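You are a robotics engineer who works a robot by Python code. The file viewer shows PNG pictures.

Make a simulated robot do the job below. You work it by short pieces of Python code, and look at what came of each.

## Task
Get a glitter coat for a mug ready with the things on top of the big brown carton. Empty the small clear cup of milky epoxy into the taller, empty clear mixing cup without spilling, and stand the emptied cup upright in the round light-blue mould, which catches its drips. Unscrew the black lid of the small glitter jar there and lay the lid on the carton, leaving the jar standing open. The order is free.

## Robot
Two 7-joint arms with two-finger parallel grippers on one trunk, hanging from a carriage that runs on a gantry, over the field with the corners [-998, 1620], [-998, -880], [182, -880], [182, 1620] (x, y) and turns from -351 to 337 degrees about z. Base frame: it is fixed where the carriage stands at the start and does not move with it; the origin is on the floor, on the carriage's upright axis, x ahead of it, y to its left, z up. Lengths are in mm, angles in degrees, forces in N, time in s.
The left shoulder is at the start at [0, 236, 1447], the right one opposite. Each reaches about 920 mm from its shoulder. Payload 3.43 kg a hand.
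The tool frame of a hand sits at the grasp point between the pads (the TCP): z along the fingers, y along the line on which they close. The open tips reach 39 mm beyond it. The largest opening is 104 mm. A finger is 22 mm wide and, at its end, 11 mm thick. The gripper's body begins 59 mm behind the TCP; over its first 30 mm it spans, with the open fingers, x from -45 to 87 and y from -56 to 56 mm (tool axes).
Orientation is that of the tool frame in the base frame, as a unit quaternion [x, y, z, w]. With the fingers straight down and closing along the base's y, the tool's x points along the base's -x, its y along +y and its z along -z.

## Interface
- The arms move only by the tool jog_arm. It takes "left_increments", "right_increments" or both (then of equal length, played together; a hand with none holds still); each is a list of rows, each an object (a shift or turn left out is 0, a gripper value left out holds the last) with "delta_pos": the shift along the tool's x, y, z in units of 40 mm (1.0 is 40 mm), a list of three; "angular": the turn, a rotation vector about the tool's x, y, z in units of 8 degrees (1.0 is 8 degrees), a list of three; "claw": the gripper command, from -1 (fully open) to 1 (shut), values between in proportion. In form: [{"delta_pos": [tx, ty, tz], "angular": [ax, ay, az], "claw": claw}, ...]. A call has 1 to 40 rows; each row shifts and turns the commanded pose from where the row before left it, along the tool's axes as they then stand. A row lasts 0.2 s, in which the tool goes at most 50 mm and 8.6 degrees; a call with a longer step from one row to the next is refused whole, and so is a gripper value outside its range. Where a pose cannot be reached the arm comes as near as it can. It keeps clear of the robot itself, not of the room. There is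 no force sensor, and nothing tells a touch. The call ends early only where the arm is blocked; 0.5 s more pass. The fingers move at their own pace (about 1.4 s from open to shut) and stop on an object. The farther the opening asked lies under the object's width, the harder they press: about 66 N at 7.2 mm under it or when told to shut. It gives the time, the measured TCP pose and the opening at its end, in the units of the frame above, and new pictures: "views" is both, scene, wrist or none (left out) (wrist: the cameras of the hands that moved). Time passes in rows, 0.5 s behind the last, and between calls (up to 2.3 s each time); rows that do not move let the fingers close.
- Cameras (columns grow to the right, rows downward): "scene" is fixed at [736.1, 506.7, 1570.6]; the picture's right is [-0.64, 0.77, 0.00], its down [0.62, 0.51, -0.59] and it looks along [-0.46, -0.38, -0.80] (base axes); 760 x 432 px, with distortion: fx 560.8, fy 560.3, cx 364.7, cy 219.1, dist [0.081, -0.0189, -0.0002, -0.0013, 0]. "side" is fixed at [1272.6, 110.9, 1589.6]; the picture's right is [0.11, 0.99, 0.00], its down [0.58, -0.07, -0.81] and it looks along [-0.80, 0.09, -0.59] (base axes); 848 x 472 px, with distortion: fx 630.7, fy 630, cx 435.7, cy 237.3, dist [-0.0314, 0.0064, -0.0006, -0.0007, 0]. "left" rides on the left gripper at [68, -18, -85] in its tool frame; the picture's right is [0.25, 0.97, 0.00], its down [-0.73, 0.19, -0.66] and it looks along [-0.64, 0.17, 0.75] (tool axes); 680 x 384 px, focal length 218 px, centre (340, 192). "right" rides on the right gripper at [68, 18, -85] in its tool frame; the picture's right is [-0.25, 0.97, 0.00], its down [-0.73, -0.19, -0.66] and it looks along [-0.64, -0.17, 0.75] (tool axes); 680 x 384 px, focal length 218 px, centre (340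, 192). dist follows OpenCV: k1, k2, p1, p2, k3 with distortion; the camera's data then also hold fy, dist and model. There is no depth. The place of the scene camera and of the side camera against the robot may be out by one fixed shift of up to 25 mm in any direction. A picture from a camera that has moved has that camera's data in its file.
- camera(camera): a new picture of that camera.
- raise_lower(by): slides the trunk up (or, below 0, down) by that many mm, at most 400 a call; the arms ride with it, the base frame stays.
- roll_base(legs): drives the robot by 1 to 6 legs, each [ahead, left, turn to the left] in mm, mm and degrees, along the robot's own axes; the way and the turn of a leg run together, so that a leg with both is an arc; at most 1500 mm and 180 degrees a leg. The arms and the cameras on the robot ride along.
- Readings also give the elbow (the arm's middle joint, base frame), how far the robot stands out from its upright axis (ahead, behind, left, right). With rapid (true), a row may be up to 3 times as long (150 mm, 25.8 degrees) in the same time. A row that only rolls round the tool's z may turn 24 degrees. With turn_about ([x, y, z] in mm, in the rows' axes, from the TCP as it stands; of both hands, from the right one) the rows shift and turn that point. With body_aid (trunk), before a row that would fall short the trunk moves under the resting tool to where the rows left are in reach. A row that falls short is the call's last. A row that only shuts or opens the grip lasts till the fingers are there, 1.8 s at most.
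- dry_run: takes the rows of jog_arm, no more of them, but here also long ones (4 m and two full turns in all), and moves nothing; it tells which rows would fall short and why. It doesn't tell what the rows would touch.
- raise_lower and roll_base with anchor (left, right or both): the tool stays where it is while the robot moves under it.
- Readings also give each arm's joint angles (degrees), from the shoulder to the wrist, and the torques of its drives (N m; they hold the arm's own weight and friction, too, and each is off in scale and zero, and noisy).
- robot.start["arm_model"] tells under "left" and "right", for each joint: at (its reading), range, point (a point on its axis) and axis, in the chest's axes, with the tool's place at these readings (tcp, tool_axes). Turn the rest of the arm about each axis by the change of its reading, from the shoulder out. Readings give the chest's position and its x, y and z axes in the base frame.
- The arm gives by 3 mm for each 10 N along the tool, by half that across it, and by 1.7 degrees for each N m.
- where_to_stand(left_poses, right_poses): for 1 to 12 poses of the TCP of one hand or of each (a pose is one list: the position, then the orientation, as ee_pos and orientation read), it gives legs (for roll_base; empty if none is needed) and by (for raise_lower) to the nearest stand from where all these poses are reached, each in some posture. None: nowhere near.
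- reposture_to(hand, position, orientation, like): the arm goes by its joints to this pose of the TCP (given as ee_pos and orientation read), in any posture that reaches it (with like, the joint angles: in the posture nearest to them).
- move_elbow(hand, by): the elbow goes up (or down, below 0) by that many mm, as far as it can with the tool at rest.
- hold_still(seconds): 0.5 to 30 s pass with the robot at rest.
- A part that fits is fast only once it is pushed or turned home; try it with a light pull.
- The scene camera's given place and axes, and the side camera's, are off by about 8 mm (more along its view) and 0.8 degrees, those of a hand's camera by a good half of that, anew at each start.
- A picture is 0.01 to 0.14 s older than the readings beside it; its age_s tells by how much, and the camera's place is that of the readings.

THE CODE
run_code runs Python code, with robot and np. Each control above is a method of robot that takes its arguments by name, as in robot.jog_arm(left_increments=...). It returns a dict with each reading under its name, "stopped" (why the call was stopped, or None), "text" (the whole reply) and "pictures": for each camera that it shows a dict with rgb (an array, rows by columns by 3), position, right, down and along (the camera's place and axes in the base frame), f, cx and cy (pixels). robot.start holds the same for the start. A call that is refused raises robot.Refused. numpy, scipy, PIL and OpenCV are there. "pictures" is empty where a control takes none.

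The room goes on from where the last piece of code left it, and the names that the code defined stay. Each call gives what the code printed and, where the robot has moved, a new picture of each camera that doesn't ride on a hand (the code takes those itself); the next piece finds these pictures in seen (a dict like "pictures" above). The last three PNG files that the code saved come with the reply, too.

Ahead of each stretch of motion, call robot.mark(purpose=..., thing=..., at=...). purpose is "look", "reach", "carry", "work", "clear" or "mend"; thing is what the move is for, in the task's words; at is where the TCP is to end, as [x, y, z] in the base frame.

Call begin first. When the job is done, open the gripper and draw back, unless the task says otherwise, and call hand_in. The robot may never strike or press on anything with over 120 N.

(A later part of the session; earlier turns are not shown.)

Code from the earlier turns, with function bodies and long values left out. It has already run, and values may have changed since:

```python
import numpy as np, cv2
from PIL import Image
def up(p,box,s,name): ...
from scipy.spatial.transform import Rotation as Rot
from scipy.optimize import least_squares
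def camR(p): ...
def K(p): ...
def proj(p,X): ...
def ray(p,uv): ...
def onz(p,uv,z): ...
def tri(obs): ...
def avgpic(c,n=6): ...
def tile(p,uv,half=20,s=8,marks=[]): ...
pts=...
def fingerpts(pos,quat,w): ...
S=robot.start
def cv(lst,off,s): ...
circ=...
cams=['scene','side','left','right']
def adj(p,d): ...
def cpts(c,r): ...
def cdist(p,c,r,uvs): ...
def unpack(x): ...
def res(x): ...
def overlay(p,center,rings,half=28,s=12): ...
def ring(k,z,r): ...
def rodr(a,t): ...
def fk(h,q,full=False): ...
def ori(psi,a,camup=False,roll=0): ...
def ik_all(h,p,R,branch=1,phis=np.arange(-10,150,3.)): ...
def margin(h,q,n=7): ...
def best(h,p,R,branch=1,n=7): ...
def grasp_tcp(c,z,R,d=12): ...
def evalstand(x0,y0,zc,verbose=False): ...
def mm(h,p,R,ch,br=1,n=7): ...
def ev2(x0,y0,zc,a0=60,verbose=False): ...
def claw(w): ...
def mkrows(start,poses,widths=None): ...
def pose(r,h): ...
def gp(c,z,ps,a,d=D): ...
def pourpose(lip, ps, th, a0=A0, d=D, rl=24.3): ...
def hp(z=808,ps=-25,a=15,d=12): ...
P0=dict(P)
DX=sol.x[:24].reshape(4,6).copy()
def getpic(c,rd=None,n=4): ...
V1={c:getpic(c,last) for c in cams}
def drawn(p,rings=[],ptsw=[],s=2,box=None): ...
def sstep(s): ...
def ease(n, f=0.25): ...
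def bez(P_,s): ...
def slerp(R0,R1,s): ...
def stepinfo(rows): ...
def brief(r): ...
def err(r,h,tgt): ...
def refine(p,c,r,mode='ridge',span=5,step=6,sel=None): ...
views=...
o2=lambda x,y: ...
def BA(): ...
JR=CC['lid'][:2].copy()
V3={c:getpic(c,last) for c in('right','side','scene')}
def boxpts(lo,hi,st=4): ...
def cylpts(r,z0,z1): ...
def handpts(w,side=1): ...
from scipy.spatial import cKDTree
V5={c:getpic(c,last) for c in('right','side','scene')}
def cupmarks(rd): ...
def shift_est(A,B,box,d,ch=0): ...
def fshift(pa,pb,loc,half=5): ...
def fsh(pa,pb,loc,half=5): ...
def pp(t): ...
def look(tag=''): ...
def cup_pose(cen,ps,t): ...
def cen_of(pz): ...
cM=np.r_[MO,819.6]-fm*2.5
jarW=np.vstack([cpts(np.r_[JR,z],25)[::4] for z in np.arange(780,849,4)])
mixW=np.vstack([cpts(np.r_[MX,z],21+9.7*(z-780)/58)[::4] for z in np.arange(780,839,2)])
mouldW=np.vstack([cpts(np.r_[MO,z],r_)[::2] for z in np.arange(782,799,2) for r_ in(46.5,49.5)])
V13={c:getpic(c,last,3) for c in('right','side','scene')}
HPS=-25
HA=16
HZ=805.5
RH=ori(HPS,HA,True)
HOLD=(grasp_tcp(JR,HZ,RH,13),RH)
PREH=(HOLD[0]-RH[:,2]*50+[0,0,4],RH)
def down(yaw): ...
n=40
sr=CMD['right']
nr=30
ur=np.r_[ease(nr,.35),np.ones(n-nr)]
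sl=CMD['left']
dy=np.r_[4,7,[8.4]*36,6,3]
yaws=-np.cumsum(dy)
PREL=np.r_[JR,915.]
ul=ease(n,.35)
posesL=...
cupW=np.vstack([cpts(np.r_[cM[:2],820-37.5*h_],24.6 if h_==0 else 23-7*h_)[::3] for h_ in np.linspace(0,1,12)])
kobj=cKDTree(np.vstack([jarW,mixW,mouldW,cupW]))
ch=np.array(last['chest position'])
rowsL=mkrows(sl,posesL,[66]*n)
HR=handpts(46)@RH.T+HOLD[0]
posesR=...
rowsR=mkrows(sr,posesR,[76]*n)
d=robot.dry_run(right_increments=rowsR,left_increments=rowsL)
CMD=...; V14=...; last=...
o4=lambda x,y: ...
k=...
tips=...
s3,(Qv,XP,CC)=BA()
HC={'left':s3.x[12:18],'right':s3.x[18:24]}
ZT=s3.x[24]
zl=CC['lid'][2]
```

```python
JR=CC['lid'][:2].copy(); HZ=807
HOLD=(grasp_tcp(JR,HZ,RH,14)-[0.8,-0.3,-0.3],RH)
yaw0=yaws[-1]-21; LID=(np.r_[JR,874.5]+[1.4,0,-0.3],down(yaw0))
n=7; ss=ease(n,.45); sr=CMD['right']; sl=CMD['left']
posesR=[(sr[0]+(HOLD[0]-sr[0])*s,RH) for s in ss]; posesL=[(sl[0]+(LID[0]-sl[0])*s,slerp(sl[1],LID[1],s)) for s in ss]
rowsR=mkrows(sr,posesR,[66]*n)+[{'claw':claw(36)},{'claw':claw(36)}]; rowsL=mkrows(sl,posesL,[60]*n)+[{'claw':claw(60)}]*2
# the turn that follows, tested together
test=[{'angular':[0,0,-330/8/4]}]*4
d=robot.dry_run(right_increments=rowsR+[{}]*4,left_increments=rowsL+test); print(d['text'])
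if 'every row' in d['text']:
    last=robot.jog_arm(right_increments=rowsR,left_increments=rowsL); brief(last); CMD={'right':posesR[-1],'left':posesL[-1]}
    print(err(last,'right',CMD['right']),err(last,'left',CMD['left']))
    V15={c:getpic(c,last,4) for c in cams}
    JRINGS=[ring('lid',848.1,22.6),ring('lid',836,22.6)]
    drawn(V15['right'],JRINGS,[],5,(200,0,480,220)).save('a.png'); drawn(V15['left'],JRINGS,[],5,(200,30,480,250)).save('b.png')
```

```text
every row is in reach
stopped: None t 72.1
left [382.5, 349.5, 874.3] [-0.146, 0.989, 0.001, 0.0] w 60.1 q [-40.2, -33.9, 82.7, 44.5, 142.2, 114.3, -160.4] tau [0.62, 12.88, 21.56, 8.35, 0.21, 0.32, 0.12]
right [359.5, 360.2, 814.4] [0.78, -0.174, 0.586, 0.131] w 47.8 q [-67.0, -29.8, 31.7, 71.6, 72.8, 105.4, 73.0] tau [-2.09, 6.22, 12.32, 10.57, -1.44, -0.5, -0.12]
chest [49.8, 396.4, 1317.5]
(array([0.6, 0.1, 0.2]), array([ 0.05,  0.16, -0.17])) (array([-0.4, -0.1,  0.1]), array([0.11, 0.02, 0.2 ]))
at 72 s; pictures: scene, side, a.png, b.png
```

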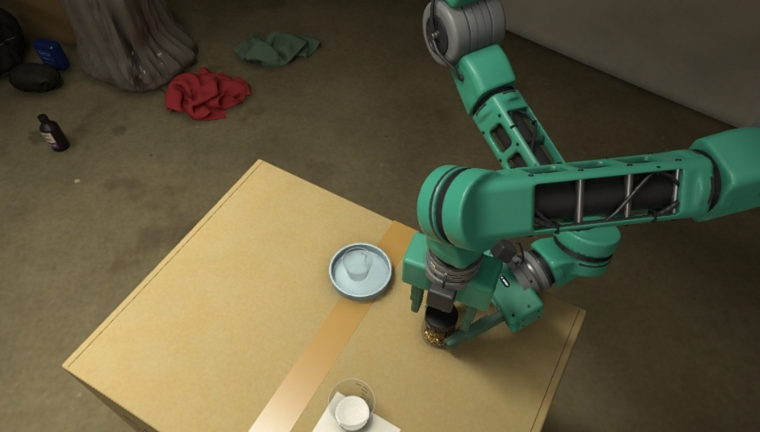

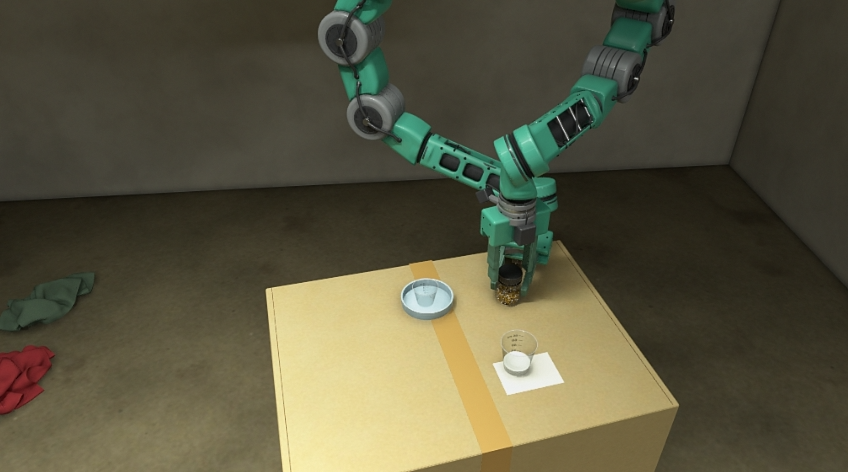

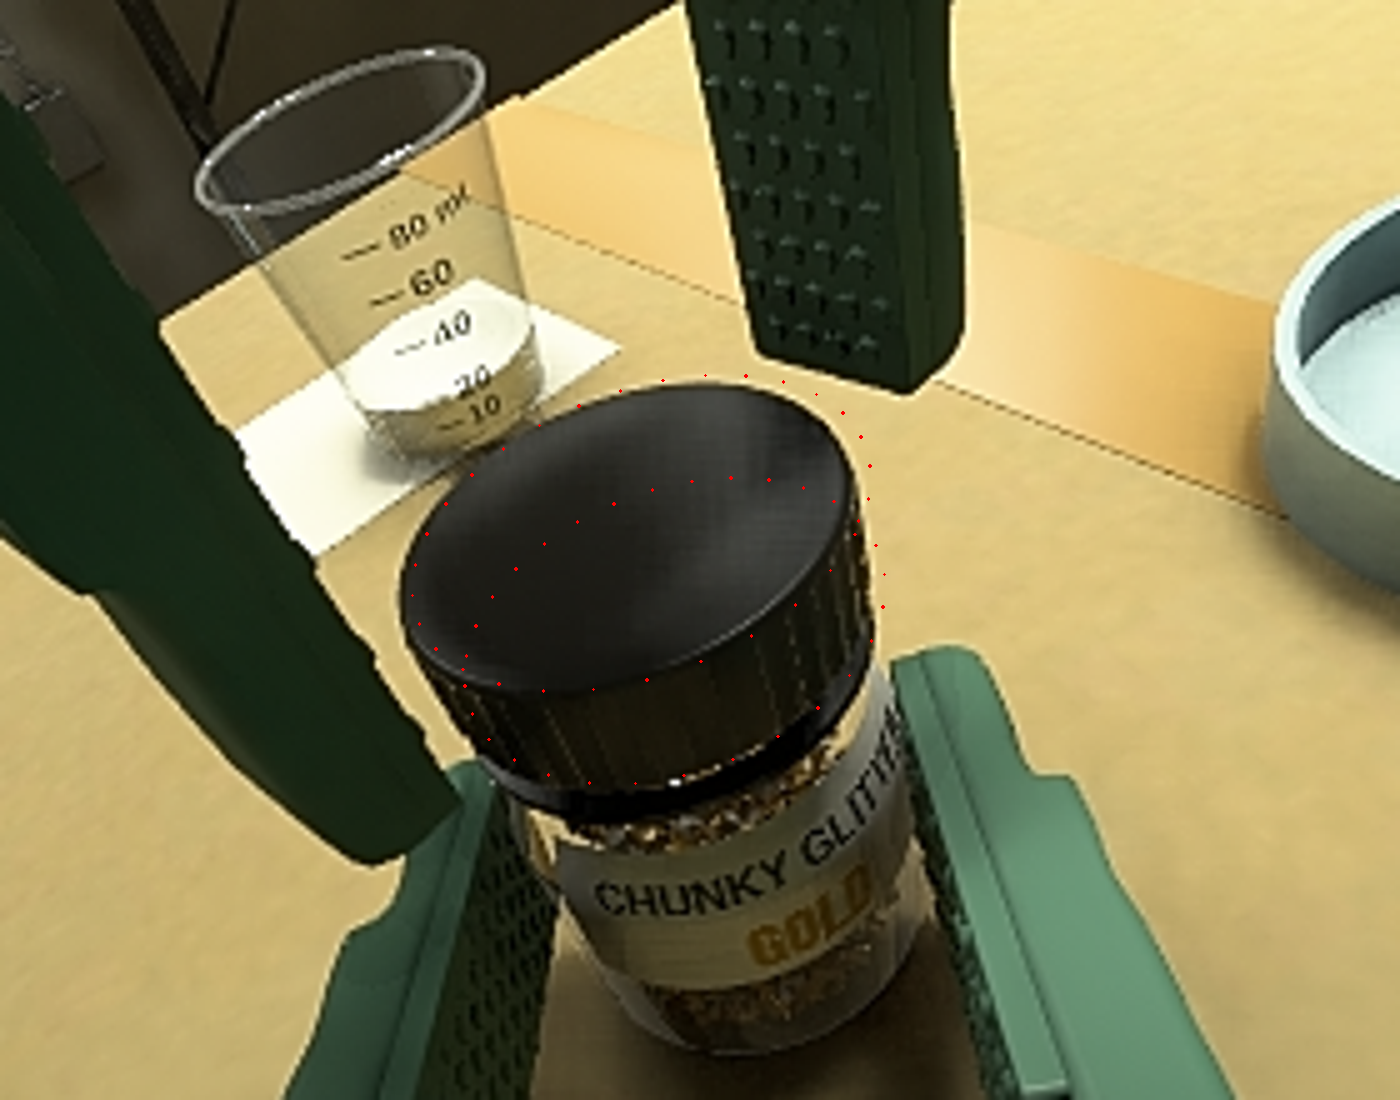

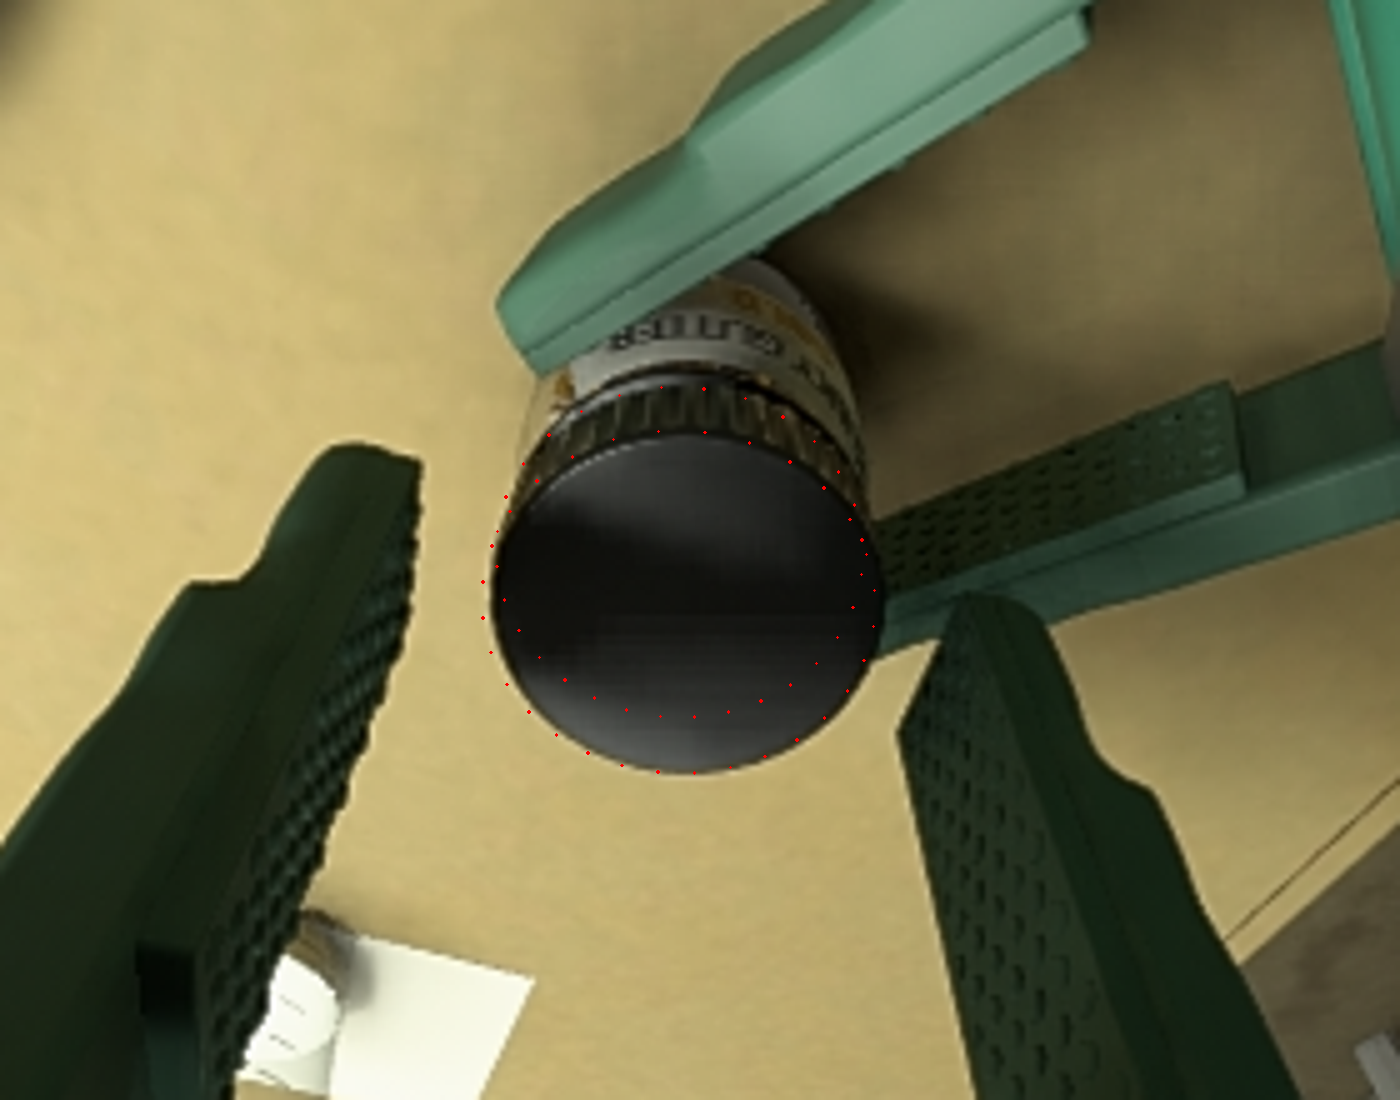

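```python
pl_,Rl_=pose(last,'left'); p=V15['right']
for uv in[(758,353),(908,394)]:
    uv=(200+uv[0]/5,uv[1]/5); d=ray(p,uv); nrm=Rl_[:,1]; X=p['position']+d*(((pl_-nrm*31.4)-p['position'])@nrm)/(d@nrm); print('left tip corner',X,Rl_.T@(X-pl_))
robot.mark(purpose='work',thing='black lid of the glitter jar',at=np.r_[JR,878].round().tolist())
sl=CMD['left']; yaw=yaw0; dys=[2,4,6,8,8,6,3]; poses=[]; base=sl[0]+[-0.8,0.9,0]; tot=0
for i,dy in enumerate(dys):
    tot+=dy; poses.append((base+[0,0,3*tot/360],down(yaw0+tot)))
rows=[{'claw':claw(35)},{'claw':claw(35)}]+mkrows(sl,poses,[35]*len(poses))
last=robot.jog_arm(left_increments=rows,right_increments=[{'claw':claw(36)}]*len(rows)); brief(last); CMD['left']=poses[-1]
print(err(last,'right',CMD['right']),err(last,'left',CMD['left']))
def look2(n=3):
    V={c:getpic(c,last,n) for c in('left','right')}
    drawn(V['right'],[],[],5,(200,0,480,220)).save('a.png'); drawn(V['left'],[],[],5,(200,30,480,250)).save('b.png'); return V
V16=look2()
```

```text
left tip corner [403.72 323.17 843.24] [-12.69 -31.4   31.  ]
left tip corner [383.47 317.06 843.2 ] [  8.46 -31.4   31.04]
stopped: None t 75.5
left [380.7, 350.4, 873.9] [-0.451, 0.892, -0.002, 0.002] w 44.5 q [-40.2, -32.9, 78.2, 49.5, 141.1, 116.2, -124.6] tau [0.7, 12.98, 21.68, 8.41, 0.24, 0.63, 0.26]
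right [359.3, 360.4, 814.4] [0.779, -0.173, 0.588, 0.13] w 47.8 q [-67.1, -29.7, 31.6, 71.5, 72.5, 105.5, 73.2] tau [-2.35, 4.83, 12.98, 10.67, -1.44, -0.66, -0.14]
chest [49.8, 396.4, 1317.5]
(array([0.4, 0.3, 0.2]), array([ 0.01, -0.09, -0.  ])) (array([-1.4, -0.1, -0.6]), array([-0.1 , -0.31,  0.04]))
at 75 s; pictures: scene, side, a.png, b.png
```

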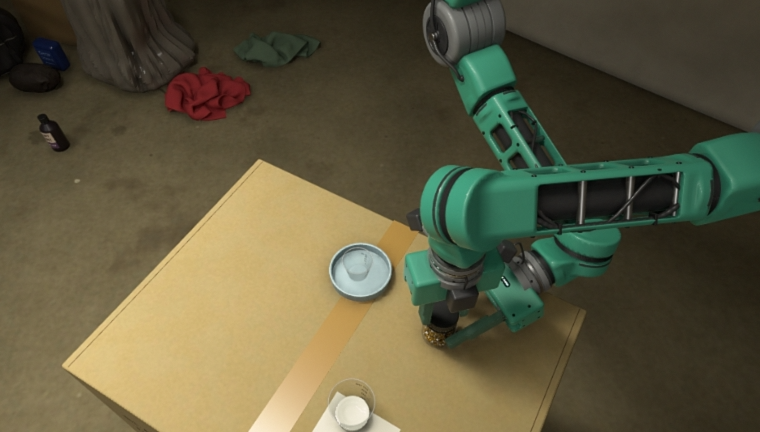

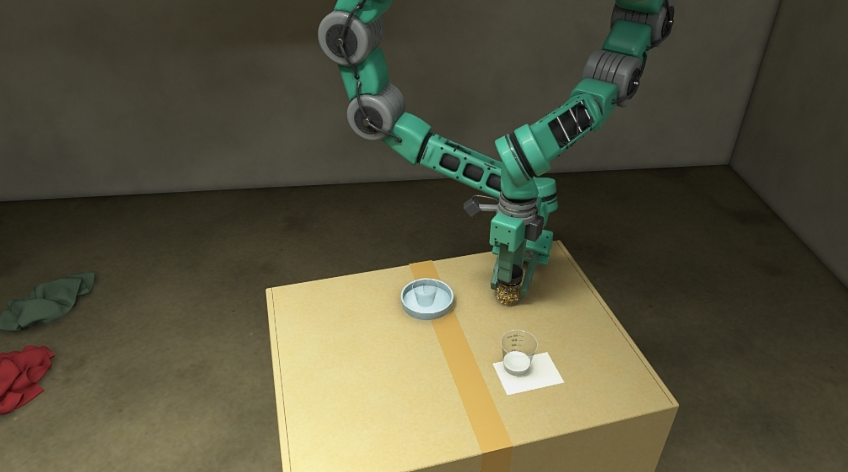

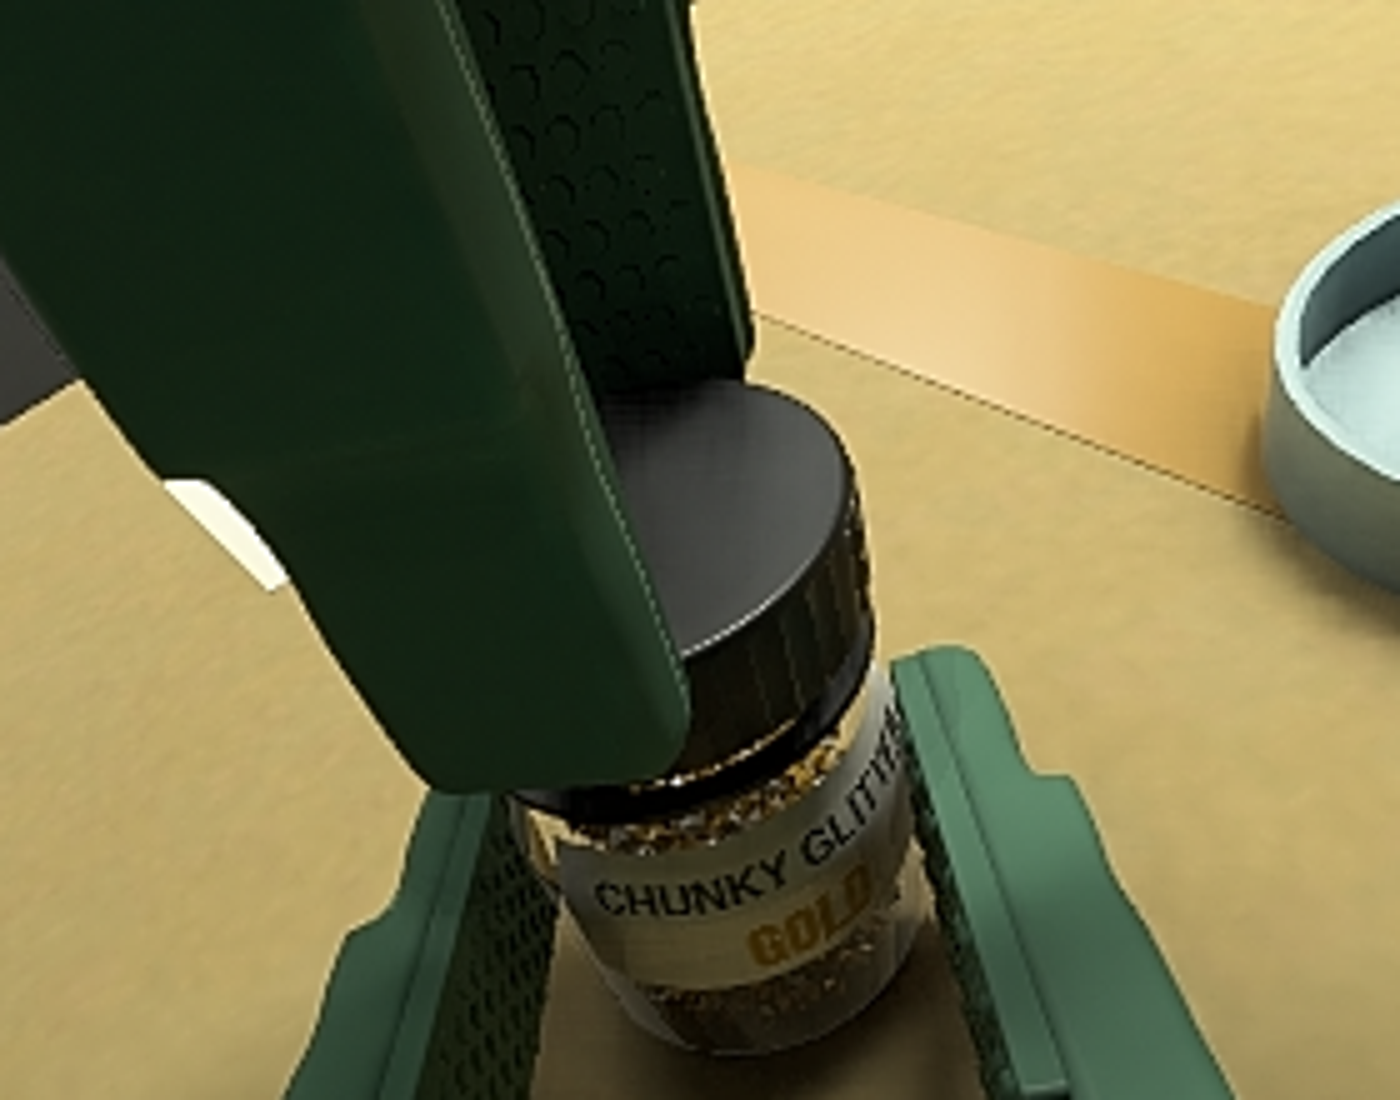

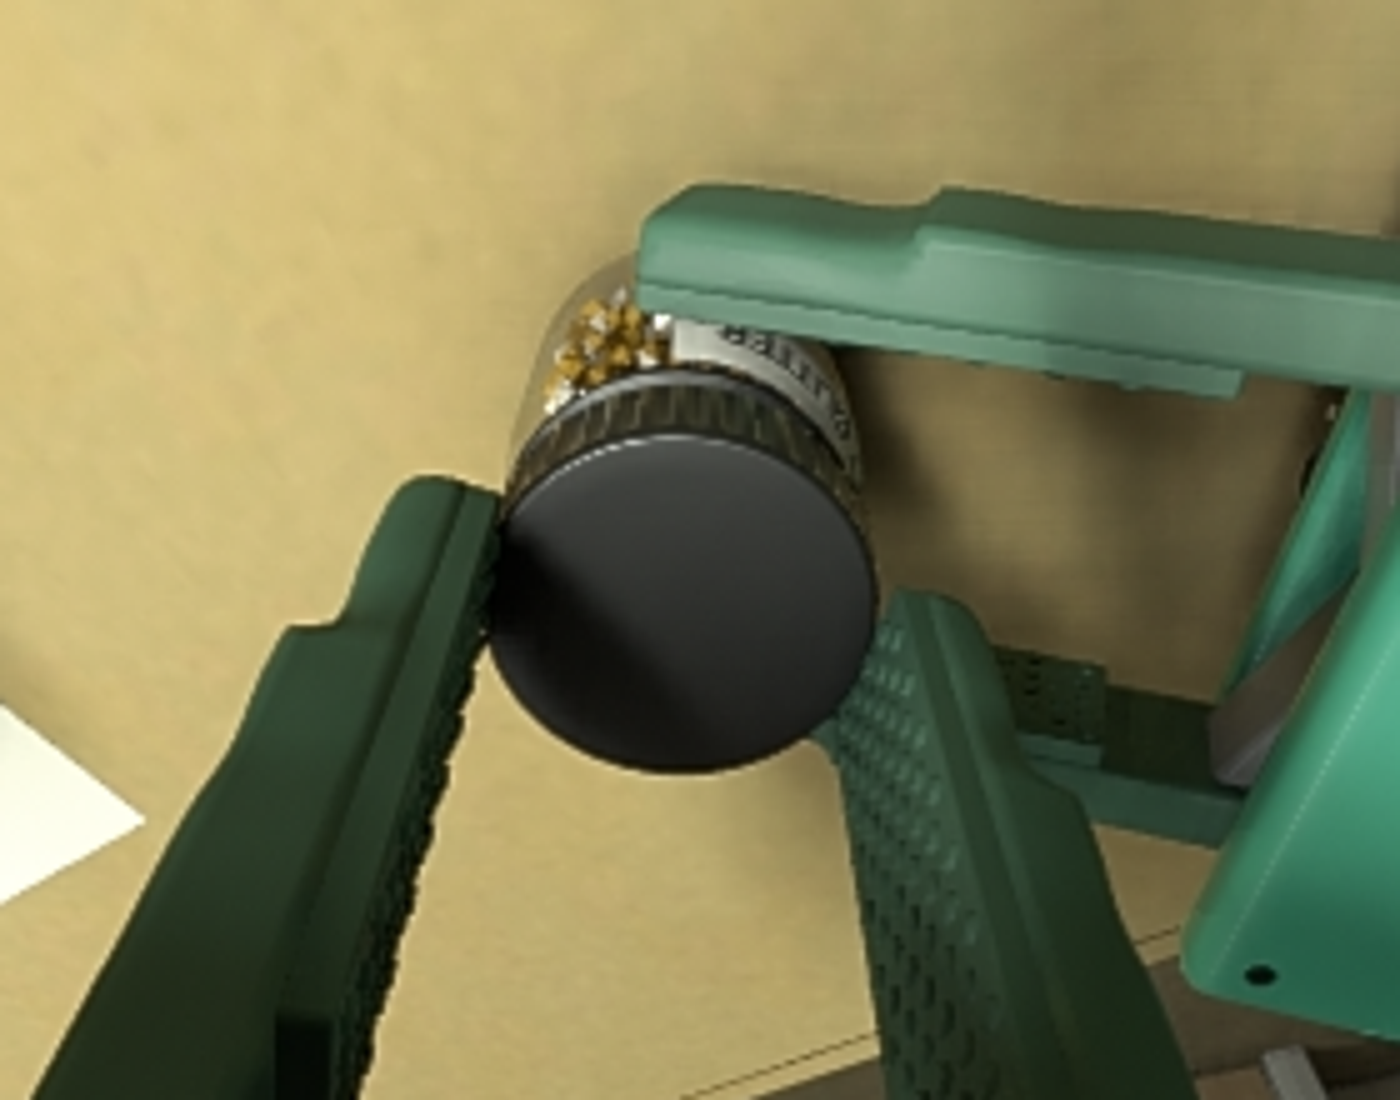

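```python
def recal(p):
    c='left' if p is None else None
def tipcheck(p,h,uv,x):
    q=adj(p['raw'],np.r_[Rot.from_quat(p['rd'][h+'_orientation']).apply(HC[h][:3]),Rot.from_quat(p['rd'][h+'_orientation']).apply(HC[h][3:])])
    pos,R=pose(p['rd'],h); o=R.T@(q['position']-pos); d=R.T@ray(q,uv); return (o+d*(x-o[0])/d[0]).round(1)
print('right w104',tipcheck(V1['right'],'right',(263.9,151.8),11),tipcheck(V1['right'],'right',(277.4,176.6),-11),tipcheck(V1['right'],'right',(423,113.2),11))
print('right w76',tipcheck(V14['right'],'right',o4(406,608),11),tipcheck(V14['right'],'right',o4(457,706),-11),tipcheck(V14['right'],'right',o4(884,490),11))
print('right w42',tipcheck(V5['right'],'right',(200+416/4,20+524/4),11),tipcheck(V5['right'],'right',(200+461/4,20+627/4),-11),tipcheck(V5['right'],'right',(200+699/4,20+455/4),11))
print('left w60',tipcheck(V15['left'],'left',(200+422/5,30+462/5),11),tipcheck(V15['left'],'left',(200+897/5,30+735/5),-11))
print('left w45',tipcheck(V16['left'],'left',(200+502/5,30+492/5),11),tipcheck(V16['left'],'left',(200+893/5,30+590/5),11))
def padmarks(rd,h,w,zt=37.4):
    pos,R=pose(rd,h); return [pos+R@np.array([x,s*(w/2+1.4),z]) for s in(-1,1) for x in(-10.5,10.5) for z in(zt,zt-5,zt-10)]
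drawn(V15['right'],[],padmarks(V15['right']['rd'],'left',60),6,(250,30,420,190)).save('a.png')
V16['side']=getpic('side',last,6);V16['scene']=getpic('scene',last,6)
W=Image.new('RGB',(1800,900))
W.paste(drawn(V15['side'],[],padmarks(V15['right']['rd'],'left',60),15,(480,250,540,310)),(0,0));W.paste(drawn(V16['side'],[],padmarks(last,'left',45),15,(480,250,540,310)),(900,0));W.save('b.png')
```

```text
right w104 [ 11.  -53.4  39.4] [-11.  -53.7  39.3] [11.  53.4 37.8]
right w76 [ 11.  -39.2  35.8] [-11.  -39.4  37.2] [11.  39.8 36.1]
right w42 [ 11.  -21.4  26.7] [-11.  -21.7  28.7] [11. 23. 27.]
left w60 [ 11.  -30.7  30. ] [-11.   32.7  30.6]
left w45 [ 11.  -23.   23.3] [11.  20.  22.2]
at 75 s; pictures: a.png, b.png
```

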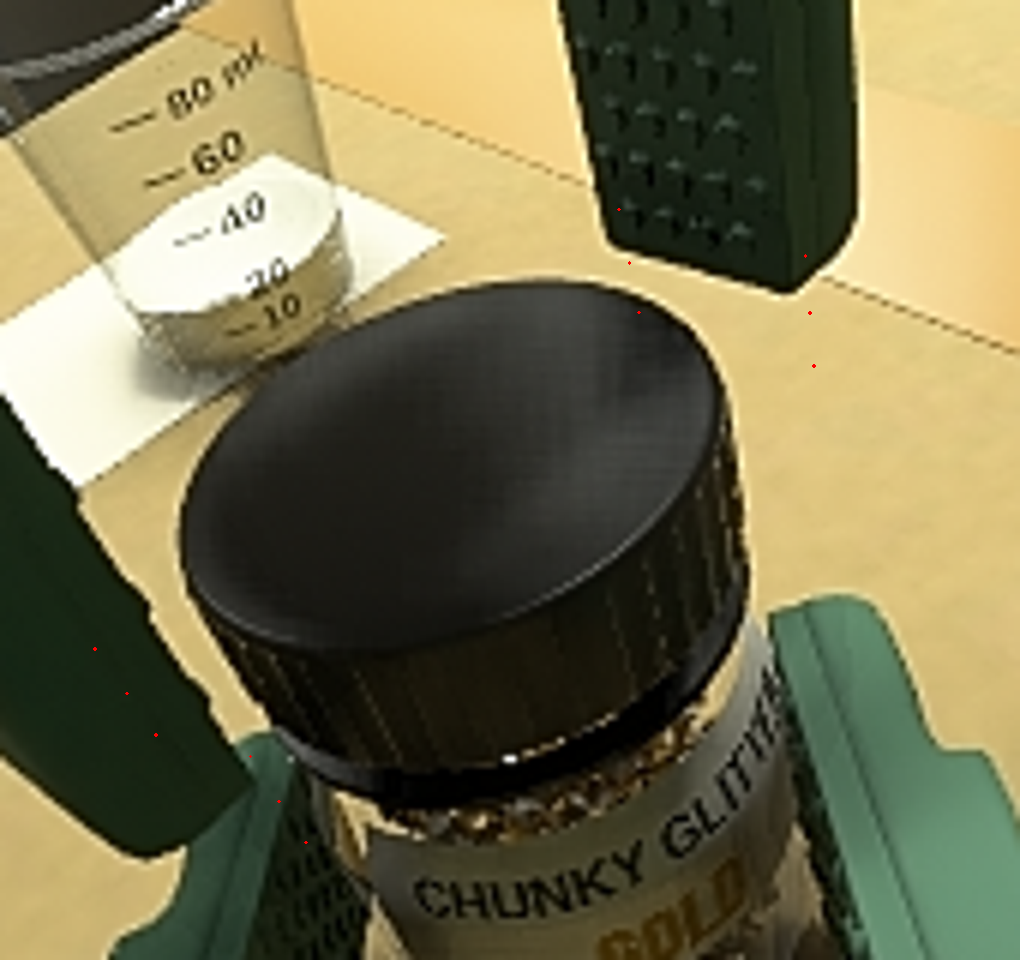

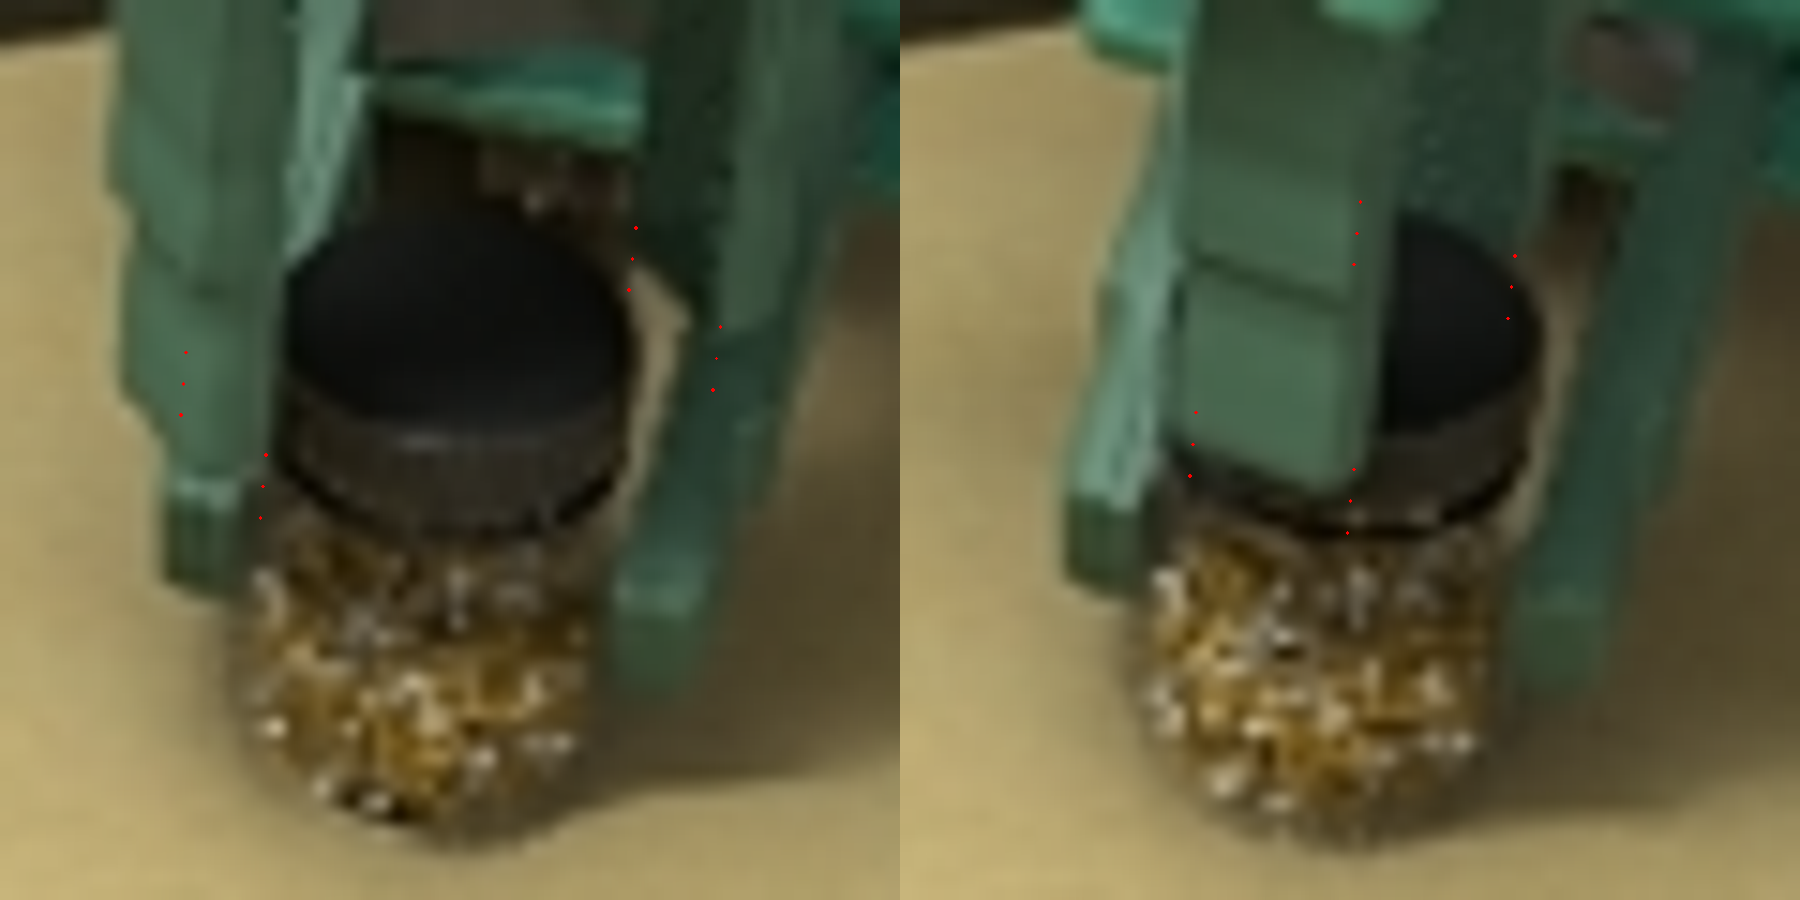

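```python
tips=[t for t in tips if t[2][t[1]+'_grip_width']>100]
s4,(Qv,XP,CC)=BA(); DX[:2]=s4.x[:12].reshape(2,6); HC={'left':s4.x[12:18],'right':s4.x[18:24]}; ZT=s4.x[24]
print(s4.x[:24].reshape(4,6),s4.x[24:27],CC,np.sqrt((s4.fun**2).mean()),sep='\n')
print('right w104',tipcheck(V1['right'],'right',(263.9,151.8),11),tipcheck(V1['right'],'right',(277.4,176.6),-11),tipcheck(V1['right'],'right',(423,113.2),11))
print('left w104',tipcheck(V1['left'],'left',(246.3,105.9),11),tipcheck(V1['left'],'left',(407.7,175.6),-11),tipcheck(V1['left'],'left',(423.3,149.3),11))
print('right w76',tipcheck(V14['right'],'right',o4(406,608),11),tipcheck(V14['right'],'right',o4(457,706),-11),tipcheck(V14['right'],'right',o4(884,490),11))
print('right w56',tipcheck(V13['right'],'right',o4(457,604),11),tipcheck(V13['right'],'right',o4(821,518),11))
print('right w45',tipcheck(V3['right'],'right',(220+411/5,60+455/5),11),tipcheck(V3['right'],'right',(220+784/5,60+364/5),11))
print('right w42',tipcheck(V5['right'],'right',(200+416/4,20+524/4),11),tipcheck(V5['right'],'right',(200+461/4,20+627/4),-11),tipcheck(V5['right'],'right',(200+699/4,20+455/4),11))
print('left w66',tipcheck(V14['left'],'left',o4(395,479),11),tipcheck(V14['left'],'left',o4(817,708),-11))
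print('left w60',tipcheck(V15['left'],'left',(200+422/5,30+462/5),11),tipcheck(V15['left'],'left',(200+897/5,30+735/5),-11))
print('left now',tipcheck(V16['left'],'left',(200+502/5,30+492/5),11),tipcheck(V16['left'],'left',(200+893/5,30+590/5),11))
W=Image.new('RGB',(1800,1500))
for i,V in enumerate([V15,V16]):
    W.paste(drawn(V['left'],[],[],10,(292,98,382,188)),(900*i,0))
    im=drawn(V['right'],[],[],10,(290,115,380,175)); W.paste(Image.fromarray((255*(np.array(im)/255.)**.6).astype(np.uint8)),(900*i,900))
W.save('a.png')
```

```text
[[-17.02  -8.72 -14.71  -0.16  -0.56   0.14]
 [-17.95  -1.55  -6.36   0.48  -0.38   0.22]
 [ -1.84   2.87   4.11  -0.09  -0.23  -0.08]
 [  3.58  -1.07  -7.66  -0.17   0.55   0.13]]
[781.12  38.29   1.04]
{'mould': array([376.27, 197.47, 798.8 ,  47.69]), 'lid': array([381.89, 349.82, 847.82,  22.52]), 'small': array([562.  , 110.67, 818.67,  23.86]), 'mix': array([551.51, 330.4 , 839.29,  29.91])}
0.8727122385528718
right w104 [ 11.  -53.6  38.5] [-11.  -54.   38.6] [11.  52.5 36.9]
left w104 [ 11.  -52.1  38.8] [-11.   55.5  40.4] [11.  55.1 39.6]
right w76 [ 11.  -39.5  35. ] [-11.  -39.8  36.5] [11.  39.  35.2]
right w56 [ 11.  -29.9  28.2] [11.  27.1 27.4]
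right w45 [ 11. -24.  28.] [11.  22.8 28.3]
right w42 [ 11.  -21.8  25.9] [-11.  -22.2  28. ] [11.  22.3 26.2]
left w66 [ 11.  -34.7  27.8] [-11.   33.2  29.3]
left w60 [ 11.  -30.5  29.7] [-11.   32.5  30.6]
left now [ 11.  -22.9  23. ] [11.  19.7 22. ]
at 75 s; pictures: a.png
```

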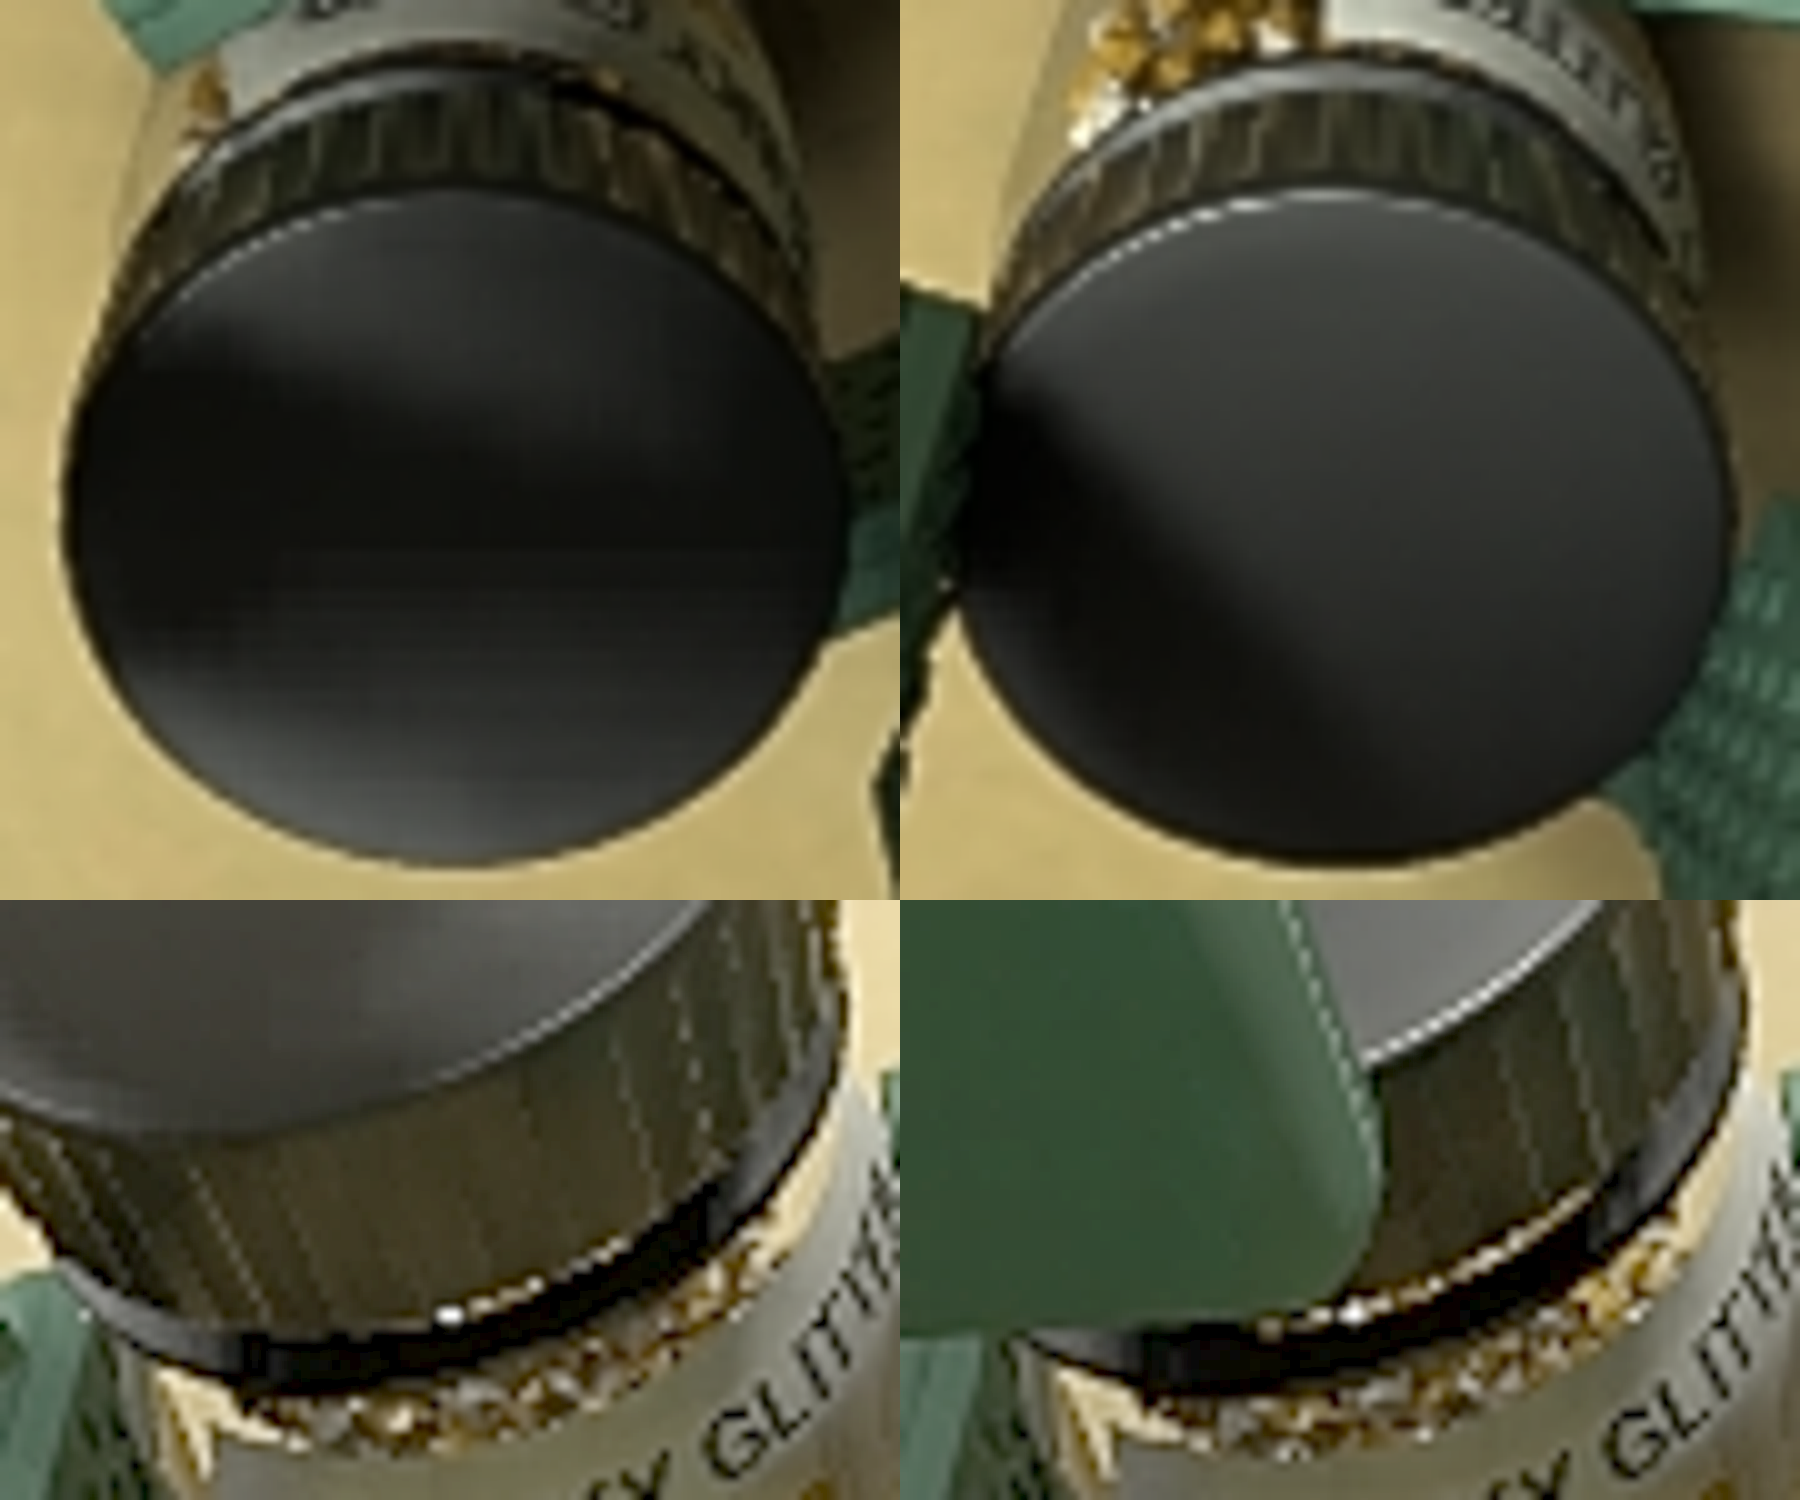

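```python
def toolcam(h):
    pos,R=pose(S,h); p=dict(P0[h]); p['position']=R.T@(p['position']-pos)
    for k in('right','down','along'): p[k]=R.T@p[k]
    return p
print({h:toolcam(h)['position'] for h in('left','right')})
def tc(h,uv,x):
    q=adj(toolcam(h),HC[h]); d=ray(q,uv); o=q['position']; return (o+d*(x-o[0])/d[0]).round(1)
print('right w104',tc('right',(263.9,151.8),11),tc('right',(277.4,176.6),-11),tc('right',(423,113.2),11))
print('left w104',tc('left',(246.3,105.9),11),tc('left',(407.7,175.6),-11),tc('left',(423.3,149.3),11))
print('right w76',tc('right',o4(406,608),11),tc('right',o4(457,706),-11),tc('right',o4(884,490),11))
print('left w66',tc('left',o4(395,479),11),tc('left',o4(817,708),-11))
print('left w60',tc('left',(200+422/5,30+462/5),11),tc('left',(200+897/5,30+735/5),-11))
print('right w56',tc('right',o4(457,604),11),tc('right',o4(821,518),11))
print('right on jar',tc('right',(200+891/5,661/5),11))
print('right w45',tc('right',(220+411/5,60+455/5),11),tc('right',(220+784/5,60+364/5),11))
print('right w42',tc('right',(200+416/4,20+524/4),11),tc('right',(200+461/4,20+627/4),-11),tc('right',(200+699/4,20+455/4),11))
print('left now',tc('left',(200+502/5,30+492/5),11),tc('left',(200+893/5,30+590/5),11))
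# lid top in the left tool frame
q=adj(toolcam('left'),HC['left']); 
uv=[(292+(x-900)/10,98+y/10) for x,y in[(958,530),(1737,520),(1350,868),(1350,188),(1060,755),(1640,755),(1100,250),(1600,250)]]
f=least_squares(lambda x:cdist(q,x,22.5,np.array(uv)),[0,0,26.]); print('lid top in left tool',f.x,f.fun.round(1))
W=Image.new('RGB',(1800,1000))
W.paste(drawn(V14['left'],[],[],5,(240,100,420,300)),(0,0));W.paste(drawn(V16['left'],[],[],5,(240,100,420,300)),(900,0));W.save('a.png')
```

```text
{'left': array([ 66.7, -17.8, -85.3]), 'right': array([ 67.  ,  18.27, -85.36])}
right w104 [ 11.  -52.   37.4] [-11.  -52.6  38.1] [11.  52.9 36.6]
left w104 [ 11.  -52.9  37.1] [-11.   53.3  39.1] [11.  52.6 37.7]
right w76 [ 11.  -37.5  30.8] [-11.  -38.2  33.3] [11.  38.8 31.4]
left w66 [ 11.  -34.2  30.2] [-11.   34.7  31.3]
left w60 [ 11.  -31.   28.8] [-11.   31.1  30.2]
right w56 [ 11.  -28.2  27.9] [11.  28.9 27.4]
right on jar [11.  24.6 26.1]
right w45 [ 11.  -22.5  25.4] [11.  23.7 25.8]
right w42 [ 11.  -21.3  24.8] [-11.  -21.8  27.3] [11.  22.4 25.2]
left now [ 11.  -22.3  26.4] [11.  21.3 25.4]
lid top in left tool [ 0.11  0.21 27.23] [-0.3 -0.5  0.2 -0.8  0.1 -0.   0.4  0.9]
at 75 s; pictures: a.png
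```

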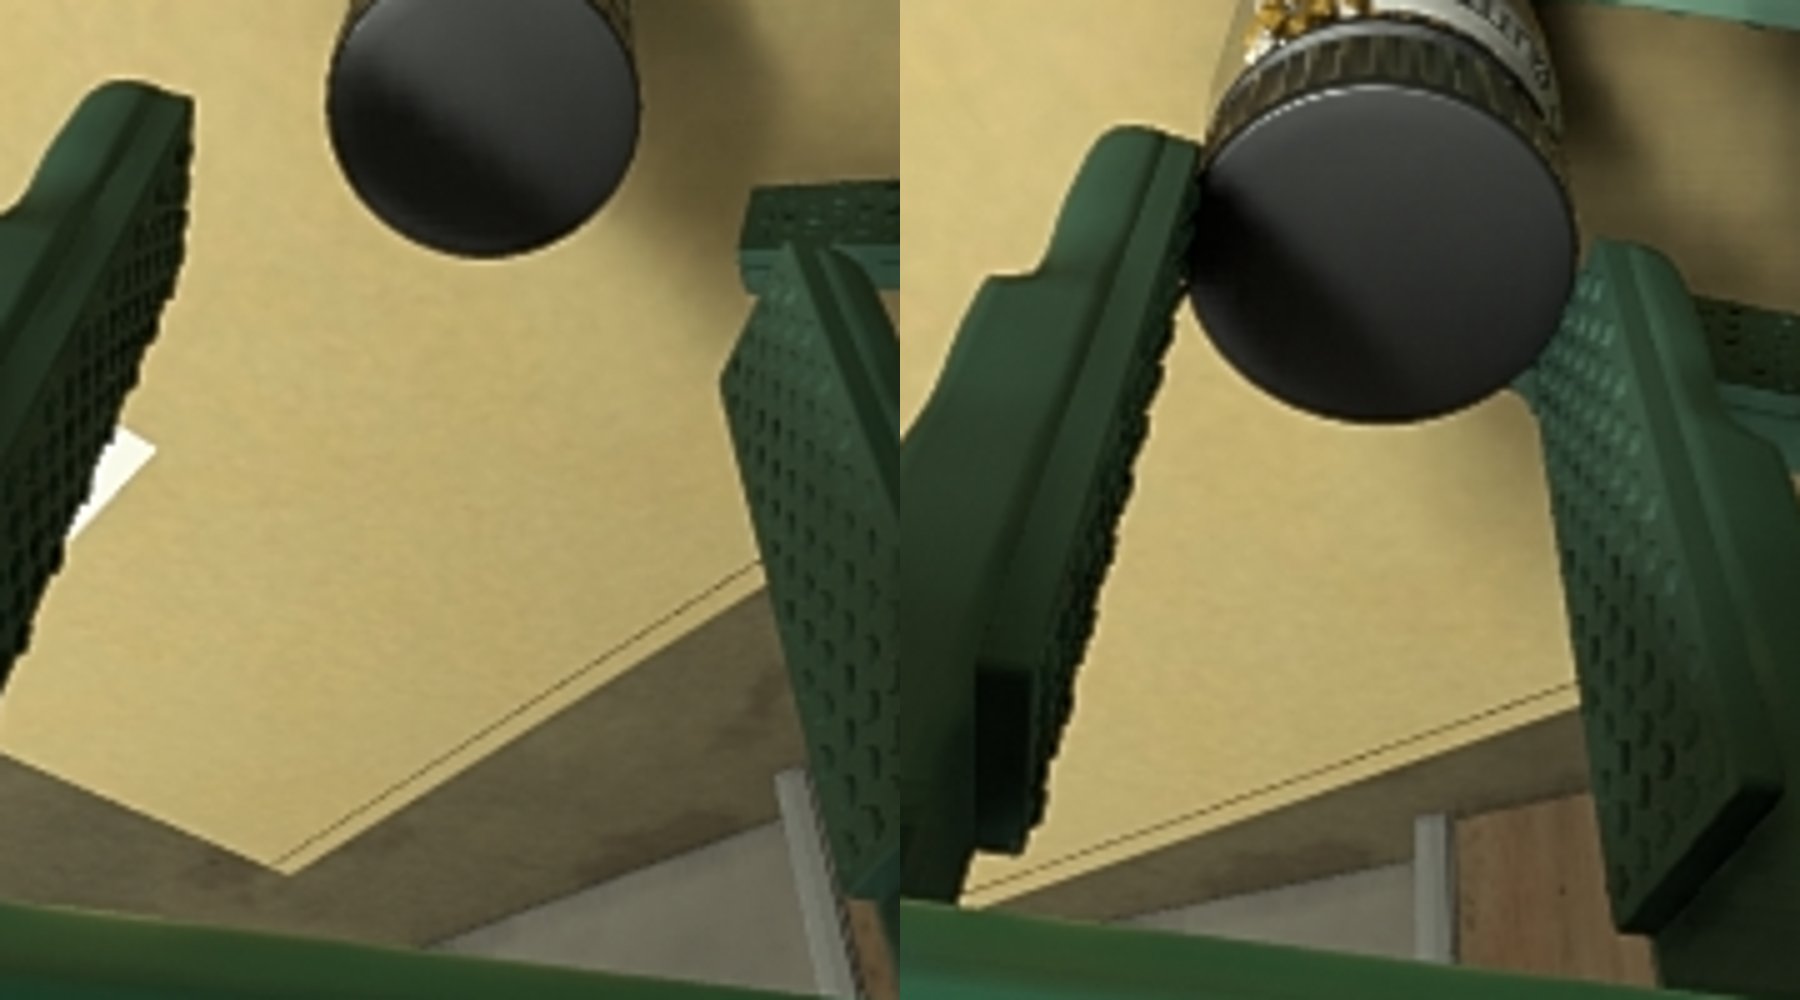

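```python
def handpts2(w,side=1):
    cy=18*side; zt=39-.2*(104-w)
    return np.vstack([boxpts([-11,w/2,-59],[11,w/2+12,zt],2.5),boxpts([-11,-w/2-12,-59],[11,-w/2,zt],2.5),boxpts([-26,-56,-112],[26,56,-59]),boxpts([-45,-16,-100],[-26,16,-62]),boxpts([55,cy-18,-114],[92,cy+18,-76]),cylpts(36,-150,-112),cylpts(58,-260,-150)])
pr,Rr=pose(last,'right'); k=cKDTree(handpts2(46.5)@Rr.T+pr)
sl=CMD['left']; LID2=(sl[0]+[0,0,-10.6],down(yaw0-3))
print([int(k.query(handpts2(45,-1)@down(y).T+LID2[0])[0].min()) for y in range(0,360,10)])
n=7; ss=ease(n,.35); poses=[(sl[0]+(LID2[0]-sl[0])*s,slerp(sl[1],LID2[1],s)) for s in ss]
rows=[{'claw':claw(55)}]+mkrows(sl,poses,[55]*n)+[{'claw':claw(35)},{'claw':claw(35)}]; print(stepinfo(rows[1:n+1]))
d=robot.dry_run(left_increments=rows+[{'angular':[0,0,-330/8/12]}]*12); print(d['text'])
if 'every row' in d['text']:
    robot.mark(purpose='mend',thing='black lid of the glitter jar',at=LID2[0].round().tolist())
    last=robot.jog_arm(left_increments=rows,right_increments=[{'claw':claw(36)}]*len(rows)); brief(last); CMD['left']=poses[-1]
    print(err(last,'right',CMD['right']),err(last,'left',CMD['left']))
    V17=look2()
```

```text
[10, 9, 9, 9, 9, 9, 11, 12, 9, 9, 10, 10, 9, 10, 11, 13, 13, 11, 10, 9, 9, 9, 9, 9, 11, 12, 9, 9, 10, 10, 9, 10, 8, 9, 10, 11]
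(np.float64(2.011171127728062), np.float64(7.589325010294487))
every row is in reach
stopped: None t 79.4
left [381.8, 350.4, 864.0] [-0.118, 0.993, -0.001, 0.0] w 45.2 q [-40.1, -33.4, 80.3, 45.1, 143.5, 112.1, -162.6] tau [1.25, 13.02, 22.26, 8.67, -0.06, 0.48, 0.15]
right [359.5, 360.4, 814.5] [0.78, -0.173, 0.587, 0.131] w 47.8 q [-67.1, -29.2, 31.3, 70.8, 72.6, 105.3, 73.7] tau [-1.72, 5.44, 12.11, 10.63, -1.15, -0.15, -0.16]
chest [51.2, 395.7, 1321.1]
(array([0.6, 0.3, 0.3]), array([-0.04,  0.08, -0.07])) (array([-0.3, -0.1,  0.1]), array([-0.11, -0.01, -0.05]))
at 79 s; pictures: scene, side, a.png, b.png
```

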